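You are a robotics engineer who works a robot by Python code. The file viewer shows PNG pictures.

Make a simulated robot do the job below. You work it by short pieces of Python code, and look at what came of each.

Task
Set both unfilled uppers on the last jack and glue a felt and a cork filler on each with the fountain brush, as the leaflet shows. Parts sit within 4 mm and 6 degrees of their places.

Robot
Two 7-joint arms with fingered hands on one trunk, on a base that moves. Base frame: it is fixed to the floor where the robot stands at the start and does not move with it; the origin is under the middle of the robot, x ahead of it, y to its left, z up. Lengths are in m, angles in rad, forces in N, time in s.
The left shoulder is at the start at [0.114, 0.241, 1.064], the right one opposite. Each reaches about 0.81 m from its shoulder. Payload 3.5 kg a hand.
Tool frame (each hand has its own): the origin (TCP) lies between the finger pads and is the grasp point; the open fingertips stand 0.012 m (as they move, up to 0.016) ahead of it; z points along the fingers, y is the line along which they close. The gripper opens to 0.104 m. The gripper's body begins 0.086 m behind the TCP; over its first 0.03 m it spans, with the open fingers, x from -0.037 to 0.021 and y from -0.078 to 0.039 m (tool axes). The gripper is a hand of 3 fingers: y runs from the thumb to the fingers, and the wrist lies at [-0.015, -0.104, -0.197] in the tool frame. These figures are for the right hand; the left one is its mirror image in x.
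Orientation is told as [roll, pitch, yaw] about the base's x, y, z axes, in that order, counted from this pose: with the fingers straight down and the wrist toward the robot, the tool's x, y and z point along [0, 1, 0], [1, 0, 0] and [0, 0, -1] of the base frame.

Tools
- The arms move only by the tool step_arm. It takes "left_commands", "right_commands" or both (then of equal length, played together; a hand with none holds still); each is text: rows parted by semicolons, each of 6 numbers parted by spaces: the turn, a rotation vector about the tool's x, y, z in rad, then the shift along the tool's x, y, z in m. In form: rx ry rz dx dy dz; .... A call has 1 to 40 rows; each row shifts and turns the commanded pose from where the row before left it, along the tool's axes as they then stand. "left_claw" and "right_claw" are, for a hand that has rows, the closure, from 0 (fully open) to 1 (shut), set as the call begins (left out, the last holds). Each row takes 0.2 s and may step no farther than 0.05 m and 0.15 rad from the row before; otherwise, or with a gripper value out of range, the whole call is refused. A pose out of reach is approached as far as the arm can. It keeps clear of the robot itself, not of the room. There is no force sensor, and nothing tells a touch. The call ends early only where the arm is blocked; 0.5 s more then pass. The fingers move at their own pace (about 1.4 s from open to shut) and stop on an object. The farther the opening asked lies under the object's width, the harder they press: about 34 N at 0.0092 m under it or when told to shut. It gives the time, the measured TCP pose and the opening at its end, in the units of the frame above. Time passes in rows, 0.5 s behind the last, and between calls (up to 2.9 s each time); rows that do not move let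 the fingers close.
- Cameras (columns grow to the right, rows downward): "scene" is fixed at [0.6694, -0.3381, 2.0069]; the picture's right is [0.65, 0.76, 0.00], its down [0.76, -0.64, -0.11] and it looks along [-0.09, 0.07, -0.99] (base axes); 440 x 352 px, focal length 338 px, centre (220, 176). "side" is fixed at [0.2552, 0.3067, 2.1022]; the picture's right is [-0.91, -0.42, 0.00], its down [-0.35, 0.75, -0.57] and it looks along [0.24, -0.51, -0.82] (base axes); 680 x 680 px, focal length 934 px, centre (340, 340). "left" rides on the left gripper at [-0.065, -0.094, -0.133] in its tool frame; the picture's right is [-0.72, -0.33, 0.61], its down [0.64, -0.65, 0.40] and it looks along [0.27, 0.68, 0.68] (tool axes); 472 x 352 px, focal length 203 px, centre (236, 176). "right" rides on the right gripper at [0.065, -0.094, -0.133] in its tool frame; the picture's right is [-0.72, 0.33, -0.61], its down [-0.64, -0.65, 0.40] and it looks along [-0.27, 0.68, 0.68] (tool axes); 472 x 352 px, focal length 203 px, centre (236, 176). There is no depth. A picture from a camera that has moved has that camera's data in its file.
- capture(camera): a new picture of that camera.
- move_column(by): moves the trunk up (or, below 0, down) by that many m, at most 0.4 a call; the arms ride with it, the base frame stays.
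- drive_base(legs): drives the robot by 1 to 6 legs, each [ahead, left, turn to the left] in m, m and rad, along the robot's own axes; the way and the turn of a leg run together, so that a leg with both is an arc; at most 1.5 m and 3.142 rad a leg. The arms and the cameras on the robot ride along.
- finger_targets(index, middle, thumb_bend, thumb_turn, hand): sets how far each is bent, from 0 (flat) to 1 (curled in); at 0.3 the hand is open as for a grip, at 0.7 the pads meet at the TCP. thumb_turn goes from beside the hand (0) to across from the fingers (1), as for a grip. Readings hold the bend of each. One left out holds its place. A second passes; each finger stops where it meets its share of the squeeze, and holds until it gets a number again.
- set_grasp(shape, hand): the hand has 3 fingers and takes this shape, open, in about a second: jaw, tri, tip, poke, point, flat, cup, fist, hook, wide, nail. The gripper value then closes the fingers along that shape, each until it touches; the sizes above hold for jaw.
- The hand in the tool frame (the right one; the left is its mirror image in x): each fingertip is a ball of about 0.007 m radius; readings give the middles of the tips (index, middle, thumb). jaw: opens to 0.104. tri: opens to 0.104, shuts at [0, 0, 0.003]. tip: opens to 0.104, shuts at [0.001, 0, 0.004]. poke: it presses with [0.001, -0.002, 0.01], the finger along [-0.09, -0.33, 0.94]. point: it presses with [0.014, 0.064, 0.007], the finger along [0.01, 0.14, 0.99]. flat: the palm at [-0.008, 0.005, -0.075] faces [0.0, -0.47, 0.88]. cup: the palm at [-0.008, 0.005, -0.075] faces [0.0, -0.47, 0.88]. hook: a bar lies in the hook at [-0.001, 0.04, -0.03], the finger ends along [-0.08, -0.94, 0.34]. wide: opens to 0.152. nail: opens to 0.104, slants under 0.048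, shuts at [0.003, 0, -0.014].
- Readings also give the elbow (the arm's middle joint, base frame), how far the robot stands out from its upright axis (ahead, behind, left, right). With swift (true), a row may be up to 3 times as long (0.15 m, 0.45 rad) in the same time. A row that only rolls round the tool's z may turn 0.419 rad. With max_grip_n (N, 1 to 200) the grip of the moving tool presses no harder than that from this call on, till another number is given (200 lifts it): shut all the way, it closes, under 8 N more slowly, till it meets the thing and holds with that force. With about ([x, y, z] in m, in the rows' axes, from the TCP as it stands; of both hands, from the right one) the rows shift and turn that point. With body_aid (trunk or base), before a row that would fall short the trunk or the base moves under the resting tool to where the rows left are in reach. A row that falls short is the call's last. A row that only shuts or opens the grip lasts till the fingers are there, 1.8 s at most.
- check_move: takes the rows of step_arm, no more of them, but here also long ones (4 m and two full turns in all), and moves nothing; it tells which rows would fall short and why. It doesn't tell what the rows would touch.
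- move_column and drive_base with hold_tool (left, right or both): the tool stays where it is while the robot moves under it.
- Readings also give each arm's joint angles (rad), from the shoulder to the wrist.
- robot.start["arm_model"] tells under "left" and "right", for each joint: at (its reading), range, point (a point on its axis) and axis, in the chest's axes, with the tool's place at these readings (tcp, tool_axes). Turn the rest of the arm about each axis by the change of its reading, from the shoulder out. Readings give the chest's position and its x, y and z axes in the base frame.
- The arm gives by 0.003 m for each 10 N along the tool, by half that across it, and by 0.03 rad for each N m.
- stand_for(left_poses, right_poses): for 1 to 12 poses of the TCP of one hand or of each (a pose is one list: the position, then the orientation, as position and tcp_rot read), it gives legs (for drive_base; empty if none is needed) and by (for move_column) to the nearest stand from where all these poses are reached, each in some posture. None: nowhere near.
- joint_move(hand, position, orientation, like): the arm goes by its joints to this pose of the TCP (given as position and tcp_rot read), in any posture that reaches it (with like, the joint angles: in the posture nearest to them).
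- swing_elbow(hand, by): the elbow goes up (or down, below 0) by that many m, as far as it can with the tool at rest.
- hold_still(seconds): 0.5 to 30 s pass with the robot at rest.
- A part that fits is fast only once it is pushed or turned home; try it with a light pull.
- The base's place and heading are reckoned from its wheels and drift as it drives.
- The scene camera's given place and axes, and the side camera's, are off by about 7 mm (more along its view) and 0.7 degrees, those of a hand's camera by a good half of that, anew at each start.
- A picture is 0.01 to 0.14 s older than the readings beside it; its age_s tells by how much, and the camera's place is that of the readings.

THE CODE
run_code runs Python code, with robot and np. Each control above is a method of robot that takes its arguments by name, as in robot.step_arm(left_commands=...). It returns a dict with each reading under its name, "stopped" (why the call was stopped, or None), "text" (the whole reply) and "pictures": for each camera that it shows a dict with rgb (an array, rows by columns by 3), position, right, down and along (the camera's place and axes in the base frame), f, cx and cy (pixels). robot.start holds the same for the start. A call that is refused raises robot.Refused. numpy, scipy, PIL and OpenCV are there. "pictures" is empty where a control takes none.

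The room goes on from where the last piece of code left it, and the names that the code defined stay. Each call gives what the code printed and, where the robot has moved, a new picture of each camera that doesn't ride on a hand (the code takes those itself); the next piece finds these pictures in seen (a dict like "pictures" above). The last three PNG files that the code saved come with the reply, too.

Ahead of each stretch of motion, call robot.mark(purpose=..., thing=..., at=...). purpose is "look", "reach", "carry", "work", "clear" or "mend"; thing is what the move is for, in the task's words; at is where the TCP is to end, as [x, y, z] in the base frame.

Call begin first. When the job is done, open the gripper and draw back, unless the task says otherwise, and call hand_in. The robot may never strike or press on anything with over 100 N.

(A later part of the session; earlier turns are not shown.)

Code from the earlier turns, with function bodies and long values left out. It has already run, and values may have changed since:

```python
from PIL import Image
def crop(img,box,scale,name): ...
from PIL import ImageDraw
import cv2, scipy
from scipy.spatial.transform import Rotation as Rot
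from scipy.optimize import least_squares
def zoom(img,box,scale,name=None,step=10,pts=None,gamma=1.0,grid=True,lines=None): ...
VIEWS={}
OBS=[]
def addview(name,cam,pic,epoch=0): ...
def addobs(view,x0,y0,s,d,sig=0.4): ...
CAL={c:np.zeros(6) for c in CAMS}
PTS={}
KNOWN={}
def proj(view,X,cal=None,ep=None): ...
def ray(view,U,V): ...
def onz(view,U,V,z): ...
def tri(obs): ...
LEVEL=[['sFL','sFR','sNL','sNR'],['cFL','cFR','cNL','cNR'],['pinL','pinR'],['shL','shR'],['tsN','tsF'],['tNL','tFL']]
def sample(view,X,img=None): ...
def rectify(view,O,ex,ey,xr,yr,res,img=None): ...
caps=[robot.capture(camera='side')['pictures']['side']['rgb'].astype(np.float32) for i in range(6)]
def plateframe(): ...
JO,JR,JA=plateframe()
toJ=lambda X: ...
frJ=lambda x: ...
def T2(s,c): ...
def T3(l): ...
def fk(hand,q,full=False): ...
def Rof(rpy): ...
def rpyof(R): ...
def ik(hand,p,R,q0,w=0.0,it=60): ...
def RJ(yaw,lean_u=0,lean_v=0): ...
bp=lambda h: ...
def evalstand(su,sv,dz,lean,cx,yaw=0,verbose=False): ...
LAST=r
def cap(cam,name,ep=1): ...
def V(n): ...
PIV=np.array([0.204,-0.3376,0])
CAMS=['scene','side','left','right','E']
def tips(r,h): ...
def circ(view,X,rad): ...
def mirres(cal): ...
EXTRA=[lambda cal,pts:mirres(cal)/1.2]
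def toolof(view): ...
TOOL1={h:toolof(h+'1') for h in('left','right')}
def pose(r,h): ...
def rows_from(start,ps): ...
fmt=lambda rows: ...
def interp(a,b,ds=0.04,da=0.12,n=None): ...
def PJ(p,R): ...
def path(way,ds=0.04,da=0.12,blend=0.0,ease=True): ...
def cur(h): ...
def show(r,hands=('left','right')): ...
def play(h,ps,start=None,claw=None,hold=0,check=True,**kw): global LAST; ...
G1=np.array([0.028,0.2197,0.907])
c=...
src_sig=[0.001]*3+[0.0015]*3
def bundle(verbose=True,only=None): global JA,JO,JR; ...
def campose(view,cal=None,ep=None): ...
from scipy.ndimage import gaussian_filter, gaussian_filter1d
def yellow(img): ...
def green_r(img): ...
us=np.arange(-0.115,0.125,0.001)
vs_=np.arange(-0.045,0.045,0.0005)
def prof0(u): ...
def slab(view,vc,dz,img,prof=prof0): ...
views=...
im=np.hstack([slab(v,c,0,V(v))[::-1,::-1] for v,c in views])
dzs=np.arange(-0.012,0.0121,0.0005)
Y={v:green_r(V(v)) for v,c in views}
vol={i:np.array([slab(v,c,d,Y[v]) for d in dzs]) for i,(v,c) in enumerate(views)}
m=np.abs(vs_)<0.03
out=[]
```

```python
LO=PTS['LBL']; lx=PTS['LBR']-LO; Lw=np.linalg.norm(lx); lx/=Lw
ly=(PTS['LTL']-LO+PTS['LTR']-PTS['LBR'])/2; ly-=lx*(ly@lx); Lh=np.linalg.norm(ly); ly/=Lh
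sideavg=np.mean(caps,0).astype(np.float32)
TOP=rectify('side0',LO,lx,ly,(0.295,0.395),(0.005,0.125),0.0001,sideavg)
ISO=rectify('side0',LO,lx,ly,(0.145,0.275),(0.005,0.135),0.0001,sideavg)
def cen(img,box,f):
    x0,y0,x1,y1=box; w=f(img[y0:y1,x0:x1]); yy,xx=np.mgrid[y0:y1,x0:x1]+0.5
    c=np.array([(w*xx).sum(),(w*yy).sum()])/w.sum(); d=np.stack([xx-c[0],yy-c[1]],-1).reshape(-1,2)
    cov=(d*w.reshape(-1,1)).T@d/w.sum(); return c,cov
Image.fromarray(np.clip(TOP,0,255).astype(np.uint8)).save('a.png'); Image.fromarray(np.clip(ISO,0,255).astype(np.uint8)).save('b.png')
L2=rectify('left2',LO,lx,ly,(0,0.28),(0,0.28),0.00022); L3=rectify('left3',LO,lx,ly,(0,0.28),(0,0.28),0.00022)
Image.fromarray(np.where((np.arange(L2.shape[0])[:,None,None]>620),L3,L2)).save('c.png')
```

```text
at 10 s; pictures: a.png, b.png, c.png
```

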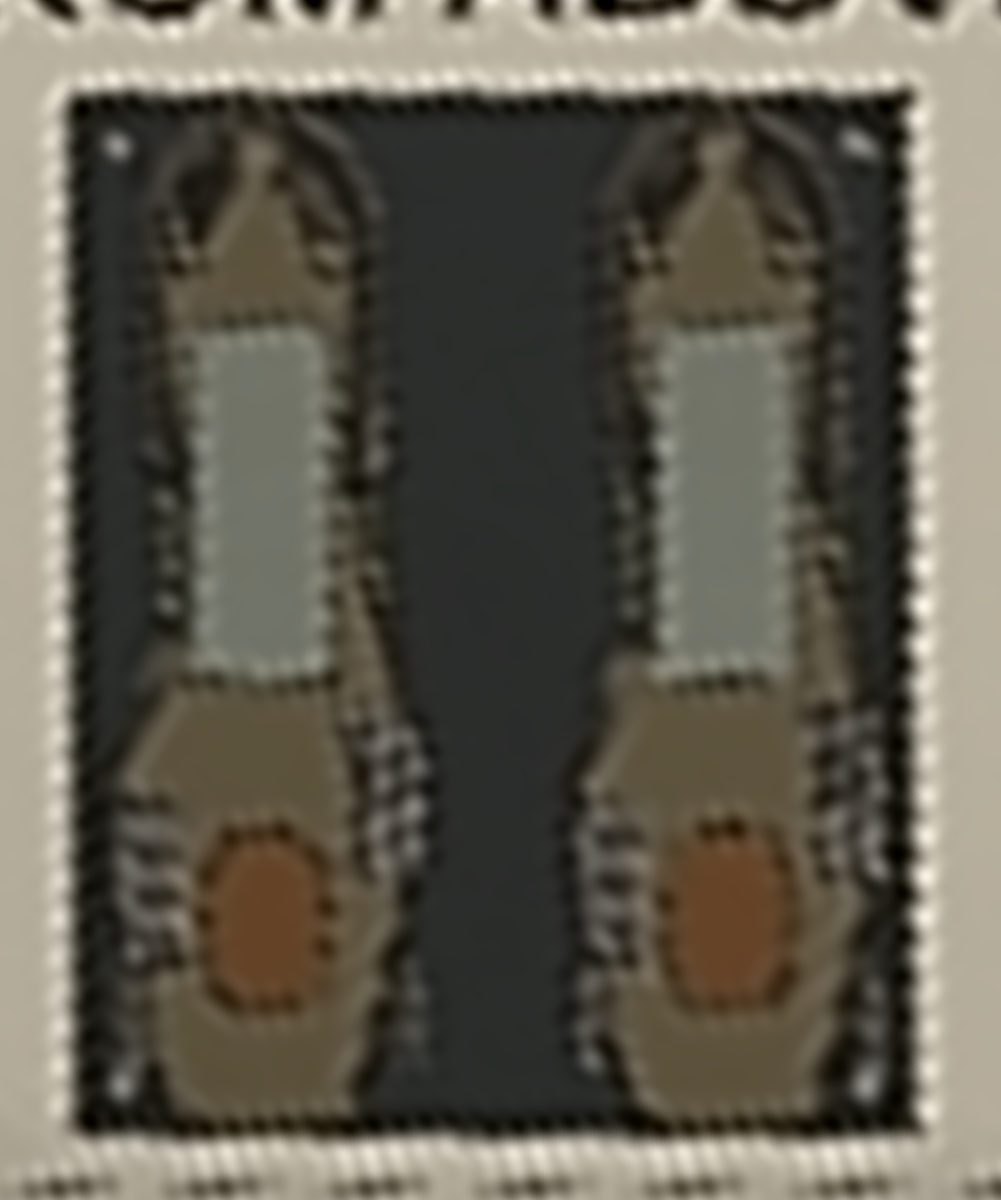

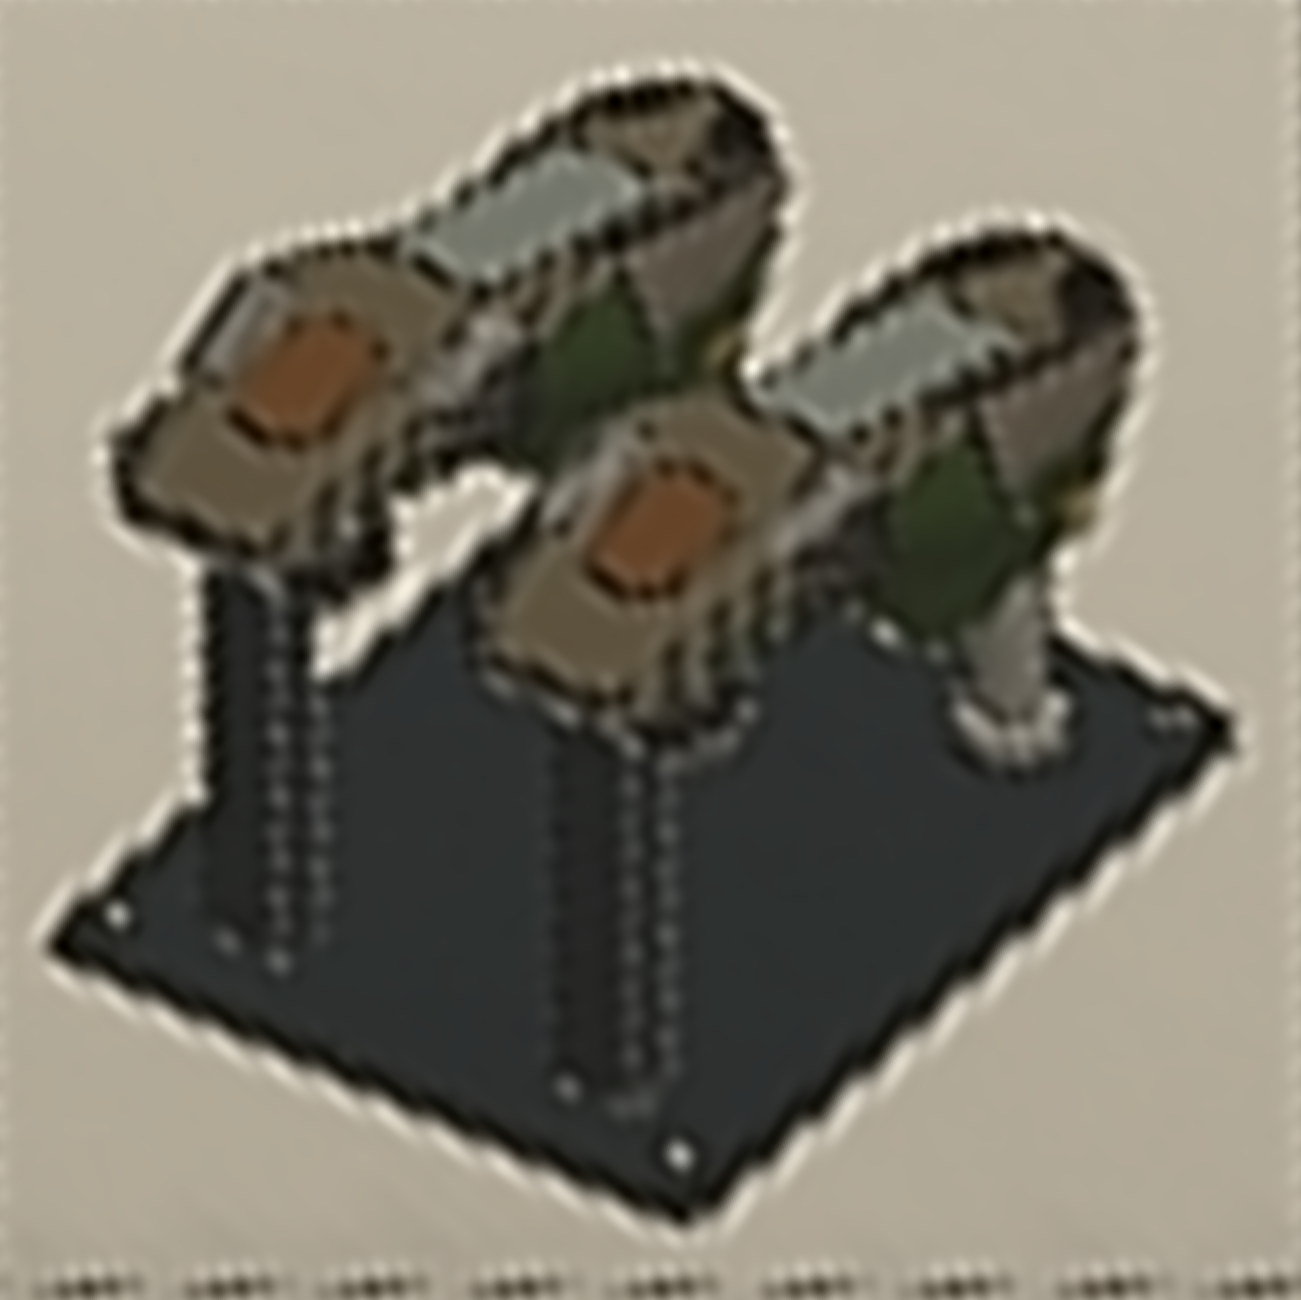

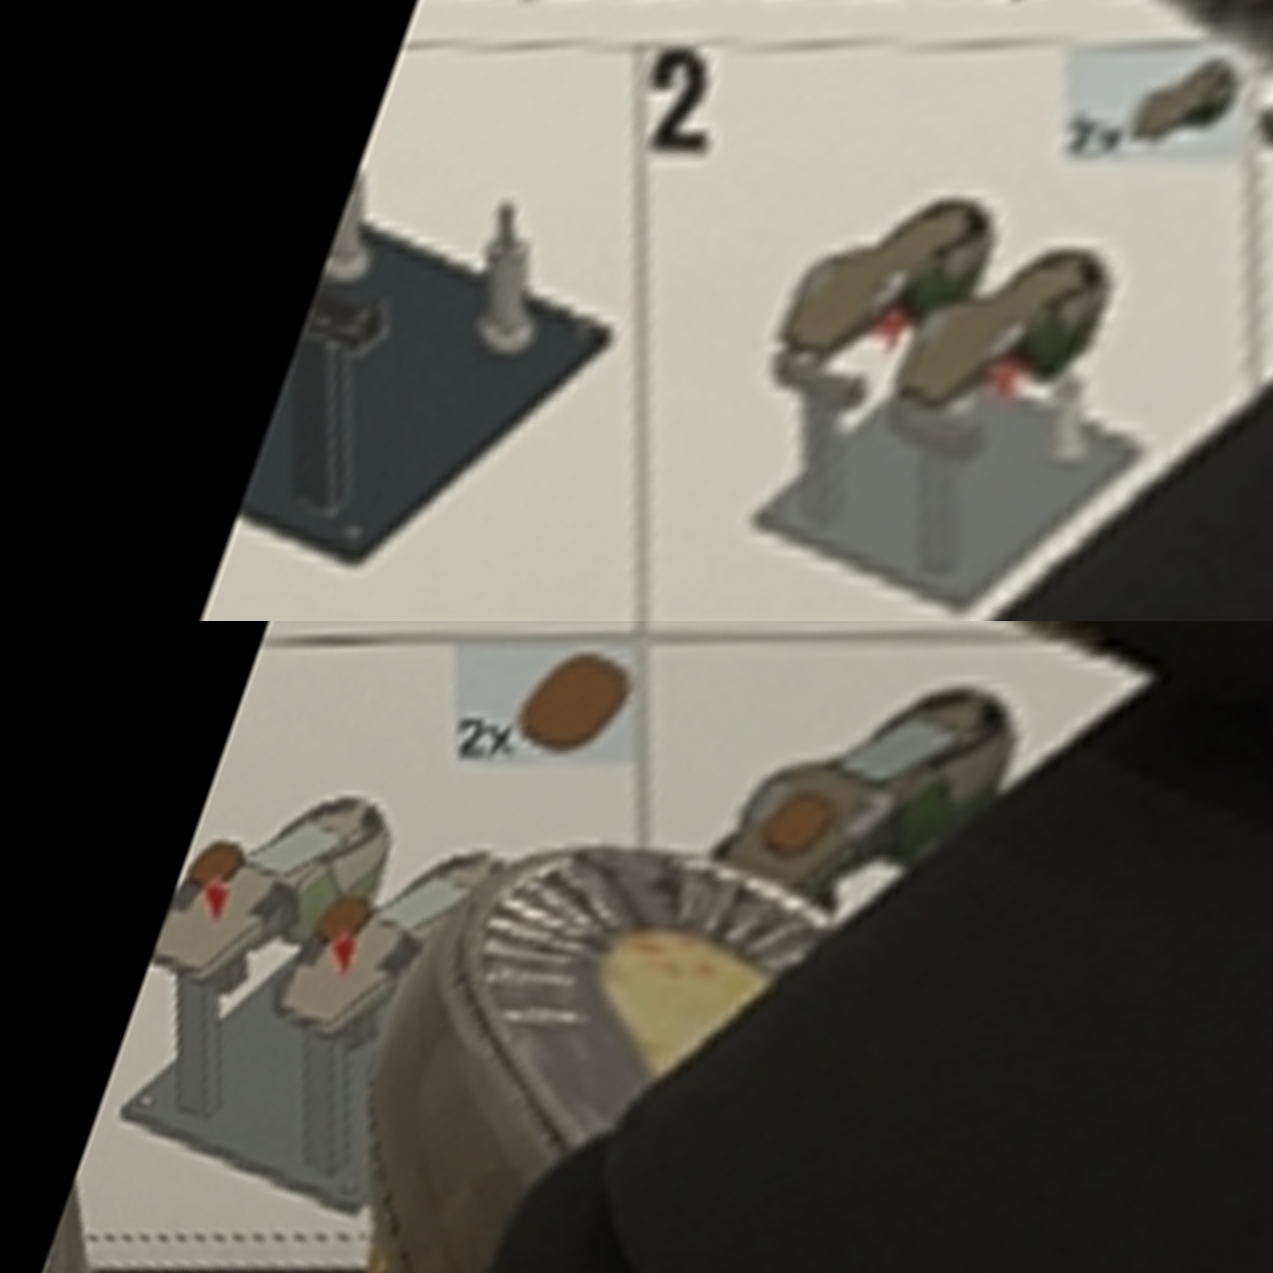

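```python
def edge(img,p0,p1,n=60,w=30):
    "line fit to light/dark edge near segment"
    g=gaussian_filter(img.mean(-1),3); p0=np.array(p0,float);p1=np.array(p1,float); d=(p1-p0)/np.linalg.norm(p1-p0); nn=np.array([-d[1],d[0]]); out=[]
    for t in np.linspace(0.08,0.92,n):
        c=p0+t*(p1-p0); s=np.arange(-w,w+1.); q=c+s[:,None]*nn
        val=scipy.ndimage.map_coordinates(g,[q[:,1]-.5,q[:,0]-.5],order=1); gr=np.abs(np.gradient(val)); gr=np.clip(gr-0.5*gr.max(),0,None)
        out.append(c+nn*(gr*s).sum()/gr.sum())
    out=np.array(out); m=out.mean(0); dd=np.linalg.svd(out-m)[2][0]; return m,dd
def isect(a,b):
    t=np.linalg.solve(np.array([a[1],-b[1]]).T,b[0]-a[0]); return a[0]+t[0]*a[1]
eL=edge(TOP,(67,92),(73,1138)); eR=edge(TOP,(915,90),(922,1136)); eT=edge(TOP,(67,92),(915,90)); eB=edge(TOP,(73,1138),(922,1136))
cs=np.array([isect(eL,eT),isect(eR,eT),isect(eL,eB),isect(eR,eB)]); print(cs)
c0=cs.mean(0); du=(cs[0]+cs[1]-cs[2]-cs[3])/2; dv=(cs[0]+cs[2]-cs[1]-cs[3])/2; print(c0,du,dv)
sc=4.0
At=np.array([du/np.linalg.norm(du)*sc,dv/np.linalg.norm(dv)*sc]).T
feltw=lambda a:np.clip((a[...,2]/(a[...,0]+1)-0.78)/0.1,0,1)*np.clip((a.mean(-1)-70)/25,0,1)
corkw=lambda a:np.clip(((a[...,0]-a[...,1])/(a[...,0]+10)-0.15)/0.1,0,1)
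for nm,box,f in(('feltL',(160,290,355,710),feltw),('feltR',(625,290,820,700),feltw),('corkL',(180,800,350,1030),corkw),('corkR',(645,800,815,1030),corkw)):
    c,cov=cen(TOP,box,f); w,vv=np.linalg.eigh(cov); print(nm,np.round(np.linalg.solve(At,c-c0),1),np.round(np.sqrt(w*12)/sc,1),np.round(vv[:,1],3))
# iso
e1=edge(ISO,(48,950),(690,1228)); e2=edge(ISO,(700,1228),(1235,745)); print(e1,e2,isect(e1,e2))
for nm,box,f in(('feltL',(395,130,660,295),feltw),('feltR',(765,280,1030,445),feltw),('corkL',(210,295,400,460),corkw),('corkR',(570,445,755,610),corkw)):
    c,cov=cen(ISO,box,f); w,vv=np.linalg.eigh(cov); print(nm,np.round(c,1),np.round(np.sqrt(w*12),1),np.round(vv[:,1],3))
```

```text
[[  66.19313445   92.6101406 ]
 [ 908.47683307   92.4061759 ]
 [  73.69955019 1138.37330926]
 [ 915.84640723 1138.2076626 ]]
[491.05398123 615.39932209] [   -7.43799495 -1045.78232768] [-8.42215278e+02  1.84805677e-01]
feltL [28.3 57.3] [34.2 85.4] [-0.008  1.   ]
feltR [ 28.5 -58.5] [34.2 85.4] [-0.008  1.   ]
corkL [-76.   56.9] [30.  42.6] [0.02 1.  ]
corkR [-76.  -59.3] [30.5 42.3] [0.029 1.   ]
(array([ 366.85229994, 1093.95979654]), array([0.91790309, 0.39680464])) (array([966.60330667, 985.50676825]), array([ 0.7483659 , -0.66328612])) [ 687.73164252 1232.67423383]
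feltL [506.2 202.7] [128.1 225.4] [-1.    -0.002]
feltR [866.7 354.1] [130.5 217. ] [-1.     0.016]
corkL [309.  381.8] [ 94.9 144. ] [-0.761  0.649]
corkR [660.7 532.7] [ 97.6 142.9] [-0.744  0.668]
at 10 s; pictures: none, as the robot has not moved
```

```python
rim=np.array([(88,12),(60,25),(42,65),(35,120),(35,200),(40,280),(48,360),(50,440),(48,510),(35,580),(20,660),(12,740),(25,830),(35,900),(45,942),(125,942),(135,890),(150,810),(163,745),(163,620),(150,550),(143,480),(140,380),(142,280),(145,200),(143,110),(135,55),(115,22),(88,12)],float)
def prof1(u): return prof0(u)+np.interp(u,[-0.08,-0.06,-0.04,-0.025,0.0,0.03,0.05,0.09],[0,0.0012,0.001,0,0.0015,0.001,0,0])
ru=0.125-rim[:,1]*0.00025; RIM=np.stack([ru,0.045-rim[:,0]*0.0005,prof1(ru)],1)
FN=['pRh','pRt','pLh','pLt','tR','tL','h']
FT={k:(0.7*(toJ(PTS['u1'+k])-[0,0.2203,0])+0.3*(toJ(PTS['u2'+k])-[0,0.3257,0])) for k in FN}
def t2j(X,pitch,ref=(-0.072,0,0.896),to=(-0.076,0,1.031)):
    return (np.asarray(X)-ref)@Rot.from_euler('y',np.radians(pitch)).as_matrix().T+to
def isoP(X): 
    X=(np.asarray(X)-[0,0,0.862])*1000; return np.array([646,816.5])+X@np.array([[2.119,-1.863],[-3.027,-1.305],[0,-2.912]])
def topP(X): return c0+(np.asarray(X)[...,:2]*1000)@At.T
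def ov(img,f,name,pitch,**kw):
    im=Image.fromarray(np.clip(255*(np.clip(img,0,255)/255)**0.7,0,255).astype(np.uint8)); d=ImageDraw.Draw(im)
    for v in(0.0574,-0.0588):
        d.line([tuple(q) for q in f(t2j(RIM,pitch,**kw)+[0,v,0])],fill=(0,255,255),width=2)
        for k in FN:
            x,y=f(t2j(FT[k],pitch,**kw)+[0,v,0]); d.ellipse([x-4,y-4,x+4,y+4],fill=(255,0,0))
        for z in(0.925,0.955):
            x,y=f(np.array([0.0897,v,z])); d.ellipse([x-4,y-4,x+4,y+4],fill=(255,0,255))
    im.save(name)
ov(TOP,topP,'a.png',26); ov(ISO,isoP,'b.png',26)
print({k:np.round(t2j(FT[k],26),4) for k in FN}); print(np.round(t2j(RIM[[0,14]],26),4))
```

```text
{'pRh': array([-0.023 , -0.02  ,  1.0322]), 'pRt': array([-0.0653, -0.0247,  1.0315]), 'pLh': array([-0.0471,  0.021 ,  1.036 ]), 'pLt': array([-0.0875,  0.0195,  1.0291]), 'tR': array([-0.1197, -0.0147,  1.0178]), 'tL': array([-0.1179,  0.0148,  1.0189]), 'h': array([1.0400e-01, 1.0000e-04, 1.0032e+00])}
[[ 1.2470e-01  1.0000e-03  1.0000e+00]
 [-1.2590e-01  2.2500e-02  1.0165e+00]]
at 10 s; pictures: a.png, b.png
```

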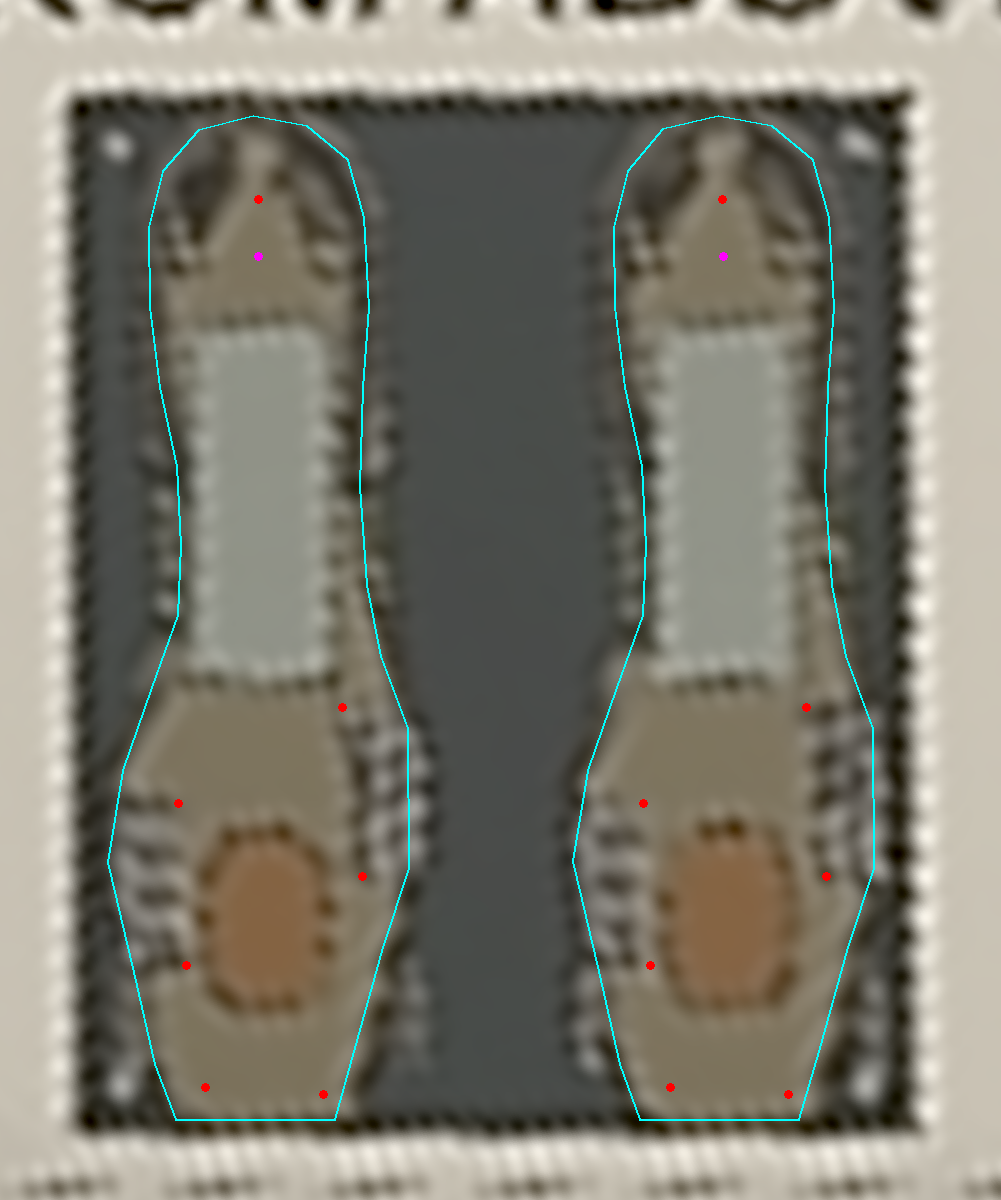

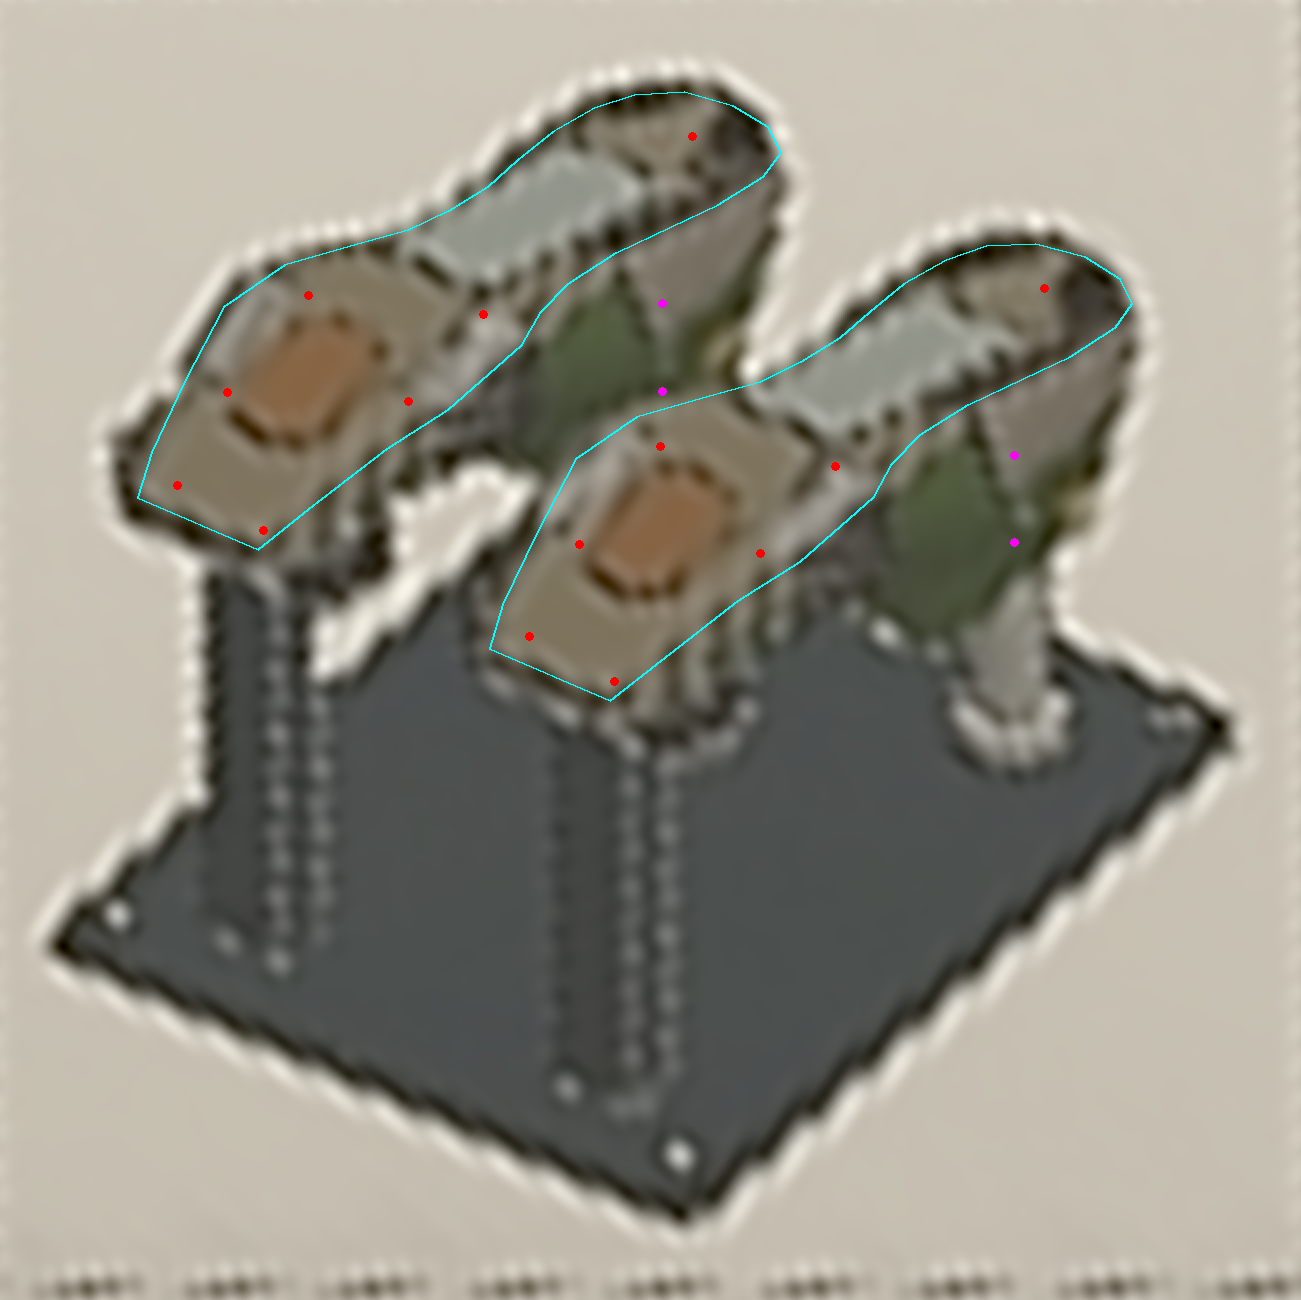

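```python
robot.mark(purpose='reach',thing='the first unfilled upper',at=list(frJ(G1)))
r=play('left',[],claw=1.0,hold=1,check=False); print(r['left_fingertips'],r['left_bend'])
cap('left','left4'); zoom(V('left4'),(0,0,472,352),3,'a.png',step=20,gamma=0.7,pts=[proj('left3',PTS[k])-0.5 for k in PTS if k[:2] in('u1',)])
```

```text
stopped None t 12.8
left J [0.0288 0.2224 0.9067] rpyJ [ 27.1  -0.2 -90. ] open 0.0485 q [1.161, 1.182, -1.347, 1.852, 1.716, -0.663, -1.292] elbow [-0.277  0.472  1.148]
[0.2041, -0.3379, -0.251] [0.2469, -0.3502, 1.2202]
[[-0.0056, 0.0371, 0.0033], [0.0116, 0.0371, 0.0031], [-0.0006, -0.0315, 0.003]] [0.47, 0.47, 0.55, 1.0]
at 13 s; pictures: scene, side, a.png
```

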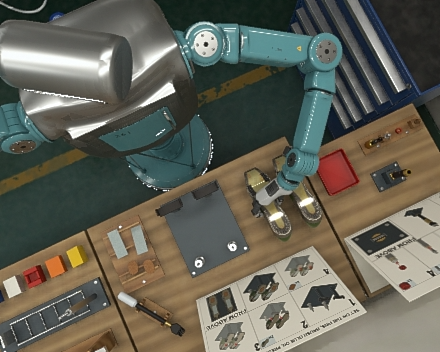

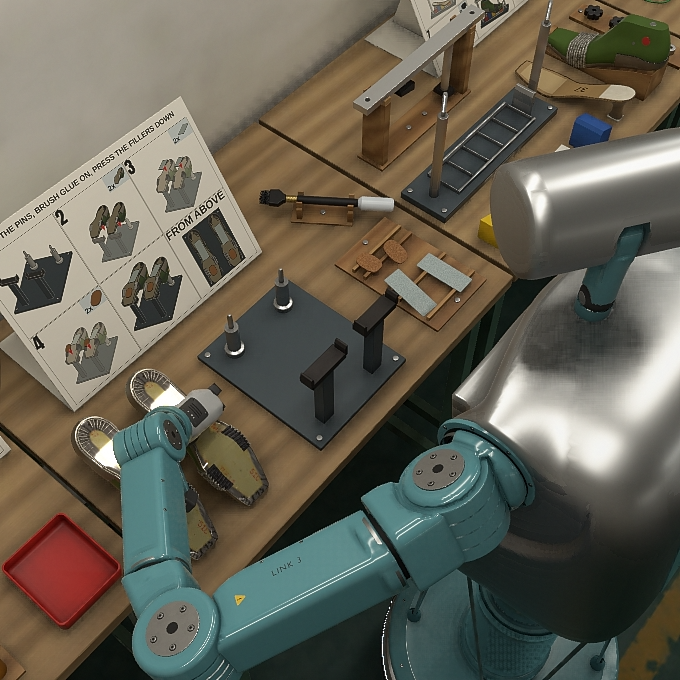

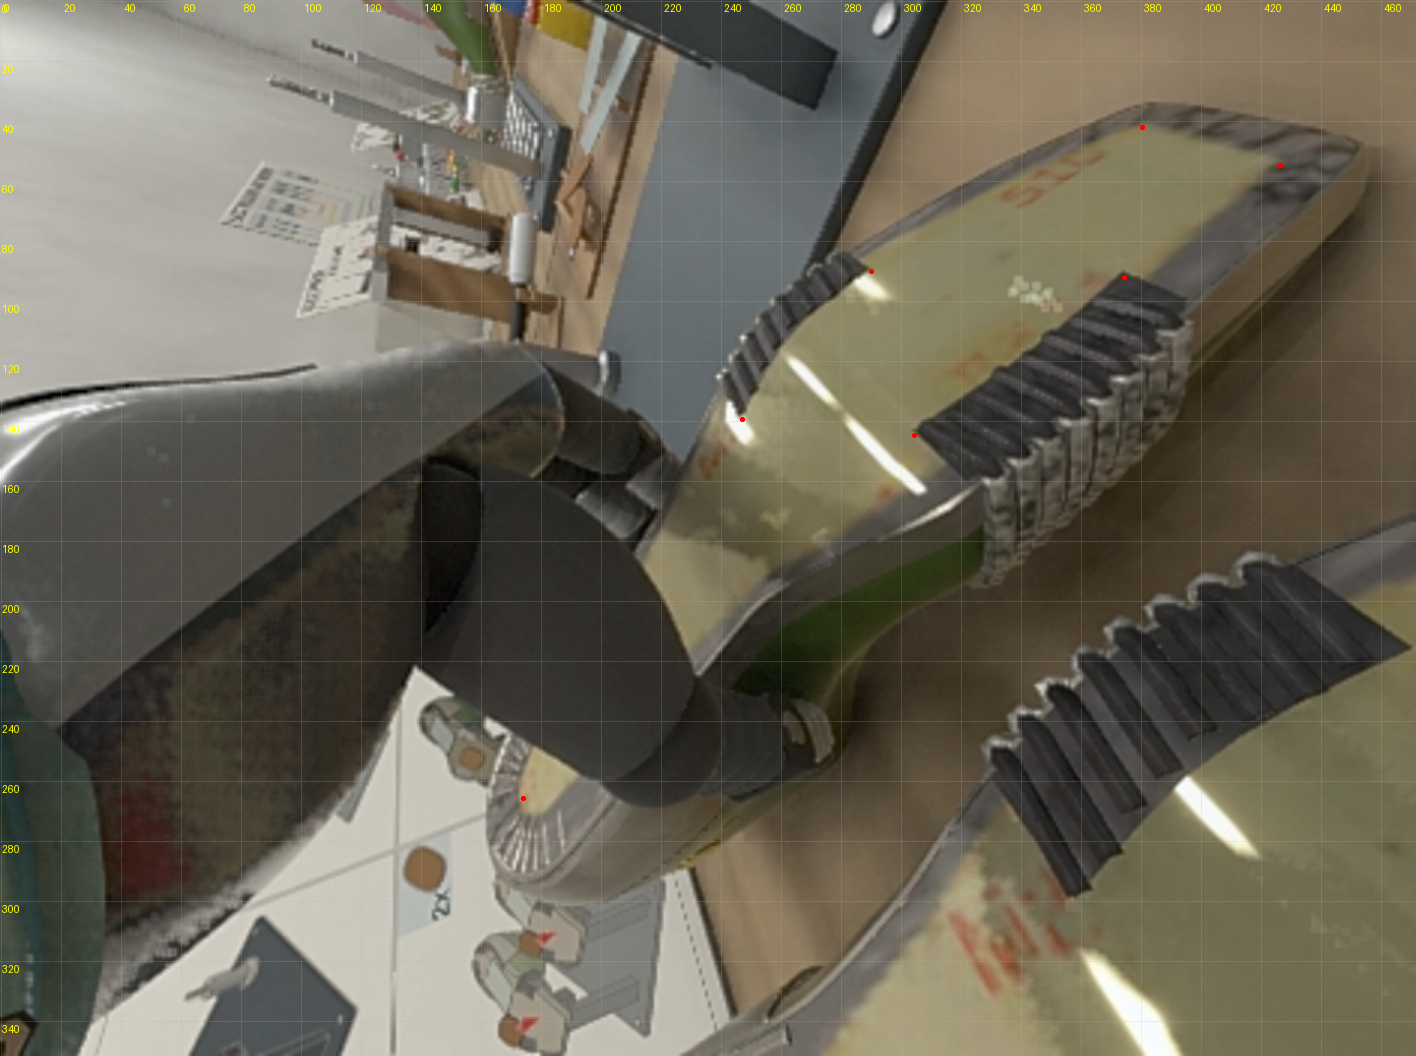

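```python
PITCH=25.5
Ry=Rot.from_euler('y',np.radians(PITCH)).as_matrix()
p,R=cur('left'); pj=toJ(p)-[0,0.0008,0]-[0,0.2203,0]; Rj=JR.T@R
Fp=t2j(pj,PITCH); FR=Ry@Rj; print(Fp,np.degrees(rpyof(FR)))
robot.mark(purpose='carry',thing='the first unfilled upper to the right pin of the last jack',at=list(frJ(Fp+[0,-0.0575,0])))
way=[cur('left'),PJ(toJ(p)+[0,0,0.035],Rj),PJ(Fp+[0,0.185,0.065],FR),PJ(Fp+[0,-0.03,0.06],FR),PJ(Fp+[0,-0.0575,0.044],FR)]
r=play('left',path(way,0.028,0.08,0.04),hold=1)
cap('left','left5'); cap('side','side5'); cap('scene','scene5')
zoom(V('left5'),(0,0,472,352),3,'a.png',step=20,gamma=0.7,pts=[proj('left3',PTS[k])-0.5 for k in PTS if k[:2] in('u1',)]+[proj('left5',PTS[k])-0.5 for k in PTS if k[:2] in('sF','sN','ts','pi','sh')])
zoom(V('side5'),(200,170,440,400),5,'b.png',gamma=0.7)
```

```text
[0.01957903 0.00131298 0.99726598] [  1.60081158  -0.14937613 -89.91391006]
stopped None t 16.8
left J [ 0.0195 -0.0593  1.0397] rpyJ [  1.6   0.1 -89.9] open 0.0474 q [1.632, 0.367, -1.419, 1.532, 1.763, -1.103, -0.468] elbow [-0.113  0.29   1.202]
[0.2041, -0.3378, -0.251] [0.246, -0.3491, 1.2176]
err J mm [-0.1 -3.1 -1.6] deg [ 0.21 -0.    0.04]
at 17 s; pictures: scene, side, a.png, b.png
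```

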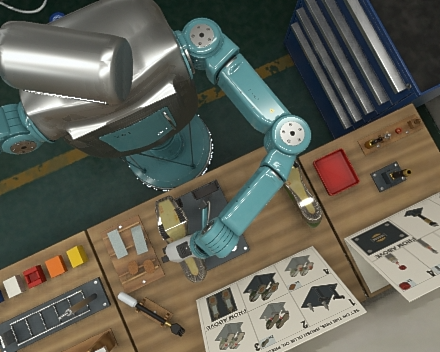

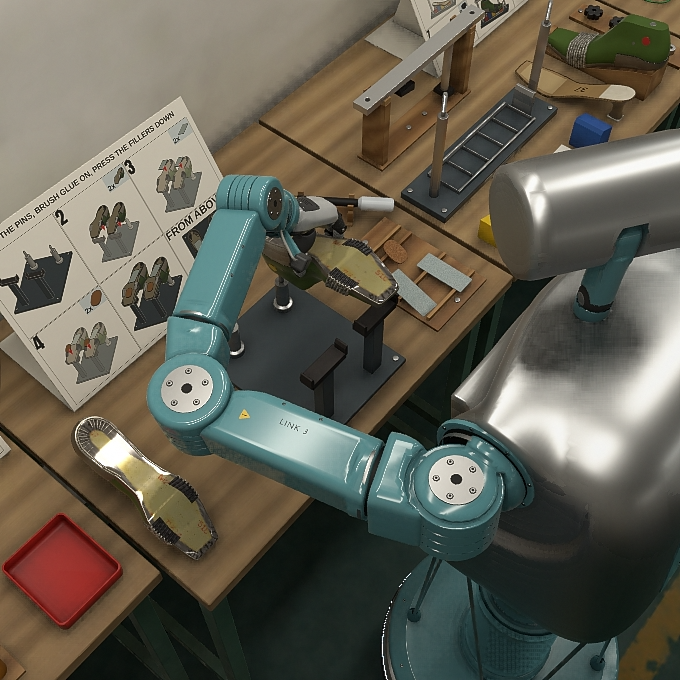

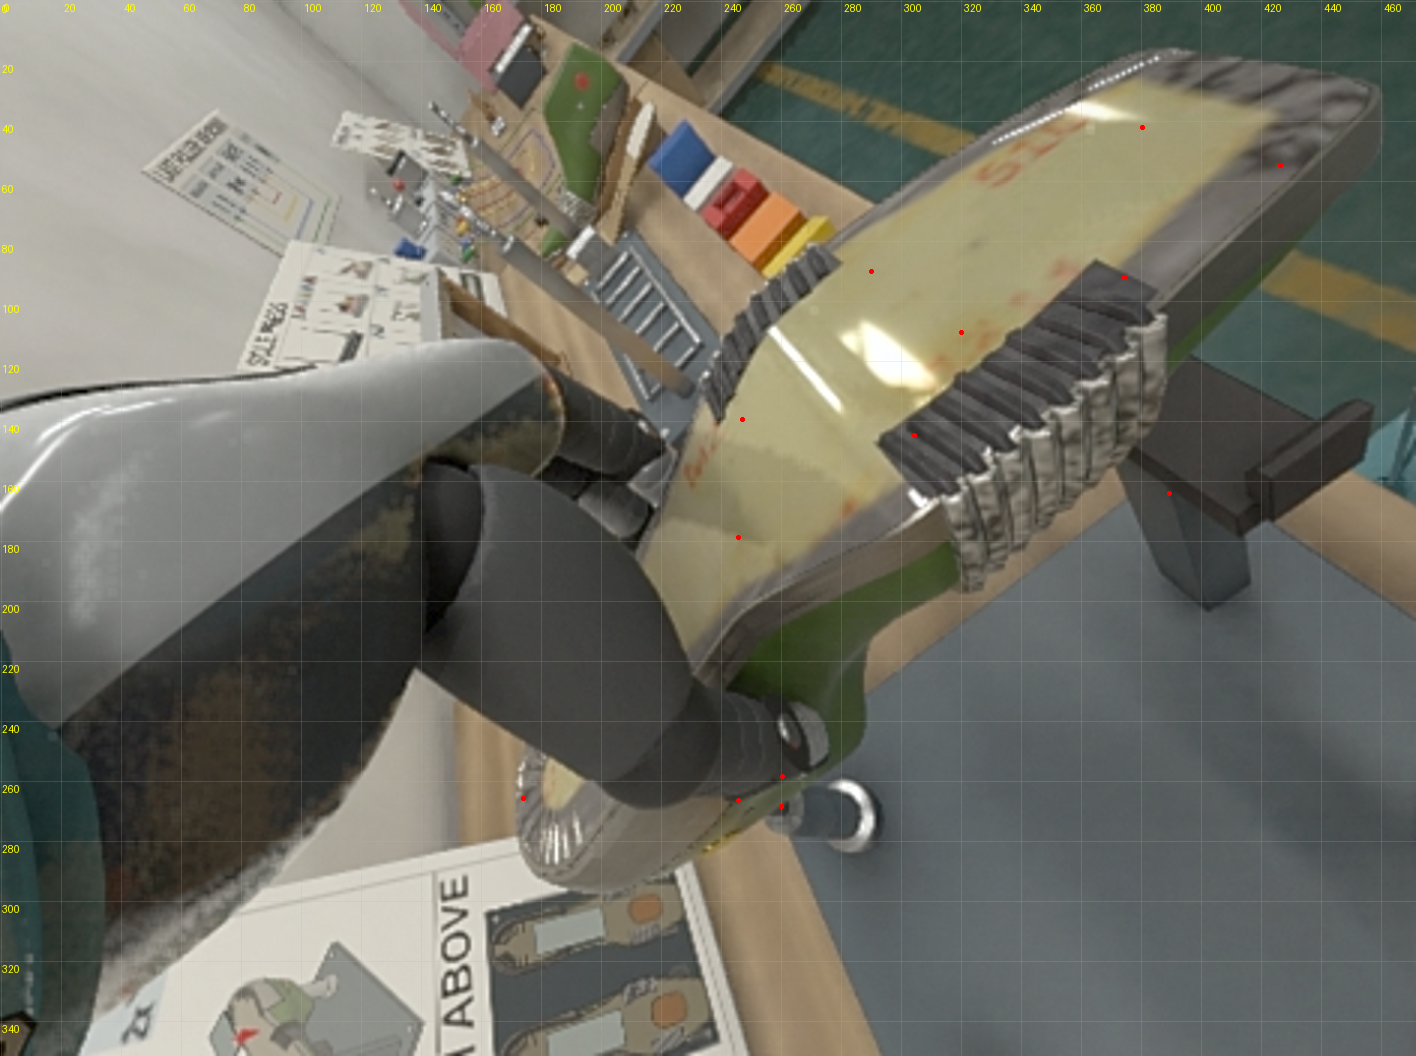

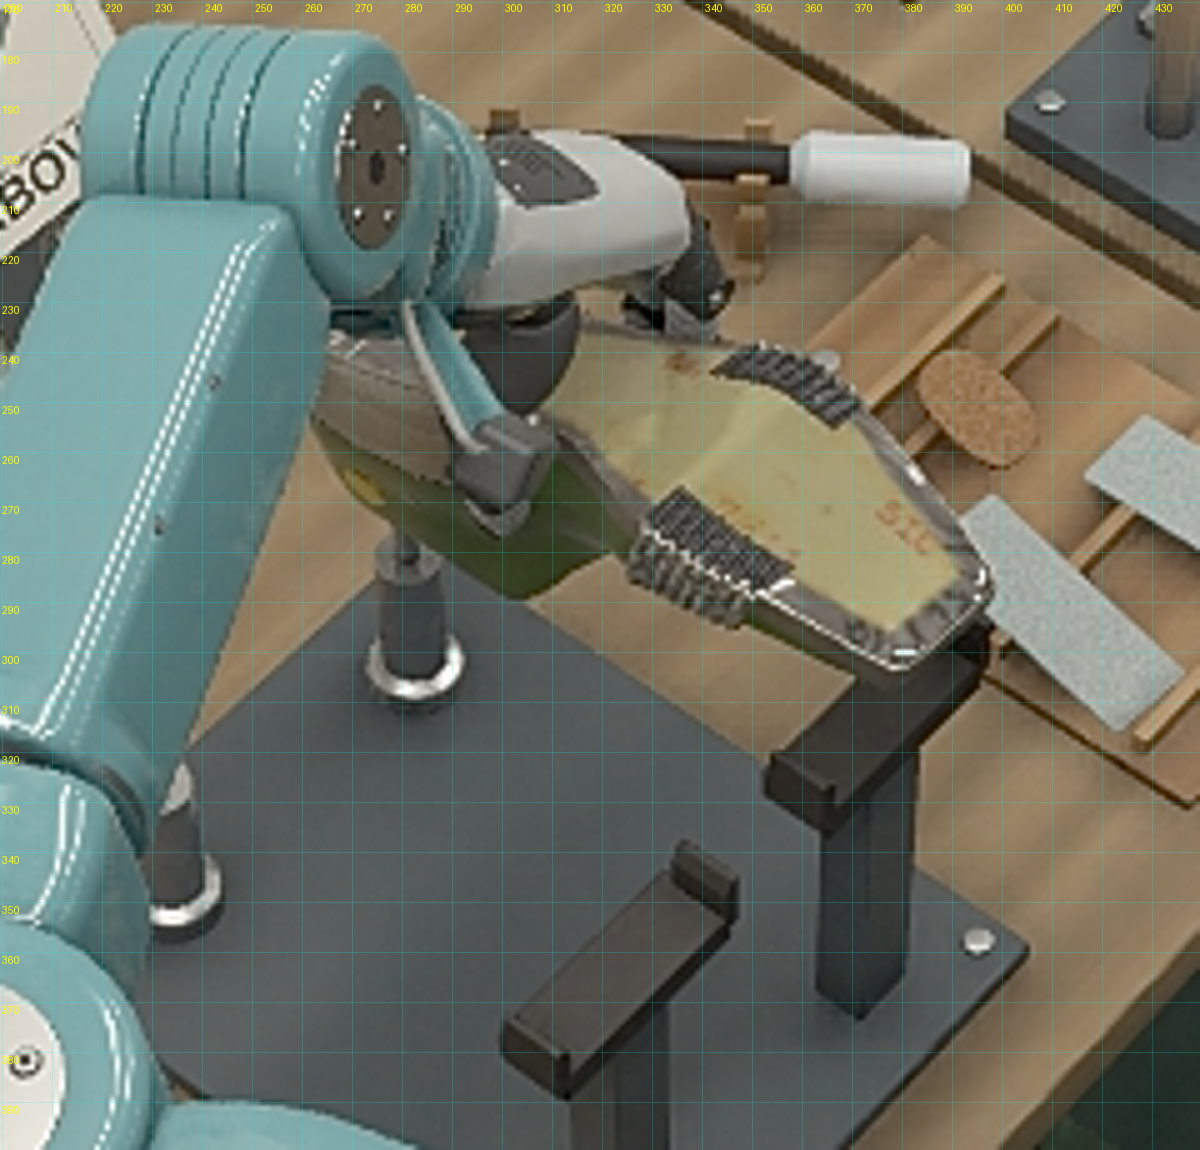

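```python
zoom(V('left5'),(225,5,472,210),5.5,'a.png',gamma=0.8)
zoom(V('left5'),(150,215,320,352),8,'b.png',gamma=0.7)
zoom(V('side5'),(255,225,405,320),9,'c.png',gamma=0.7)
```

```text
at 17 s; pictures: a.png, b.png, c.png
```

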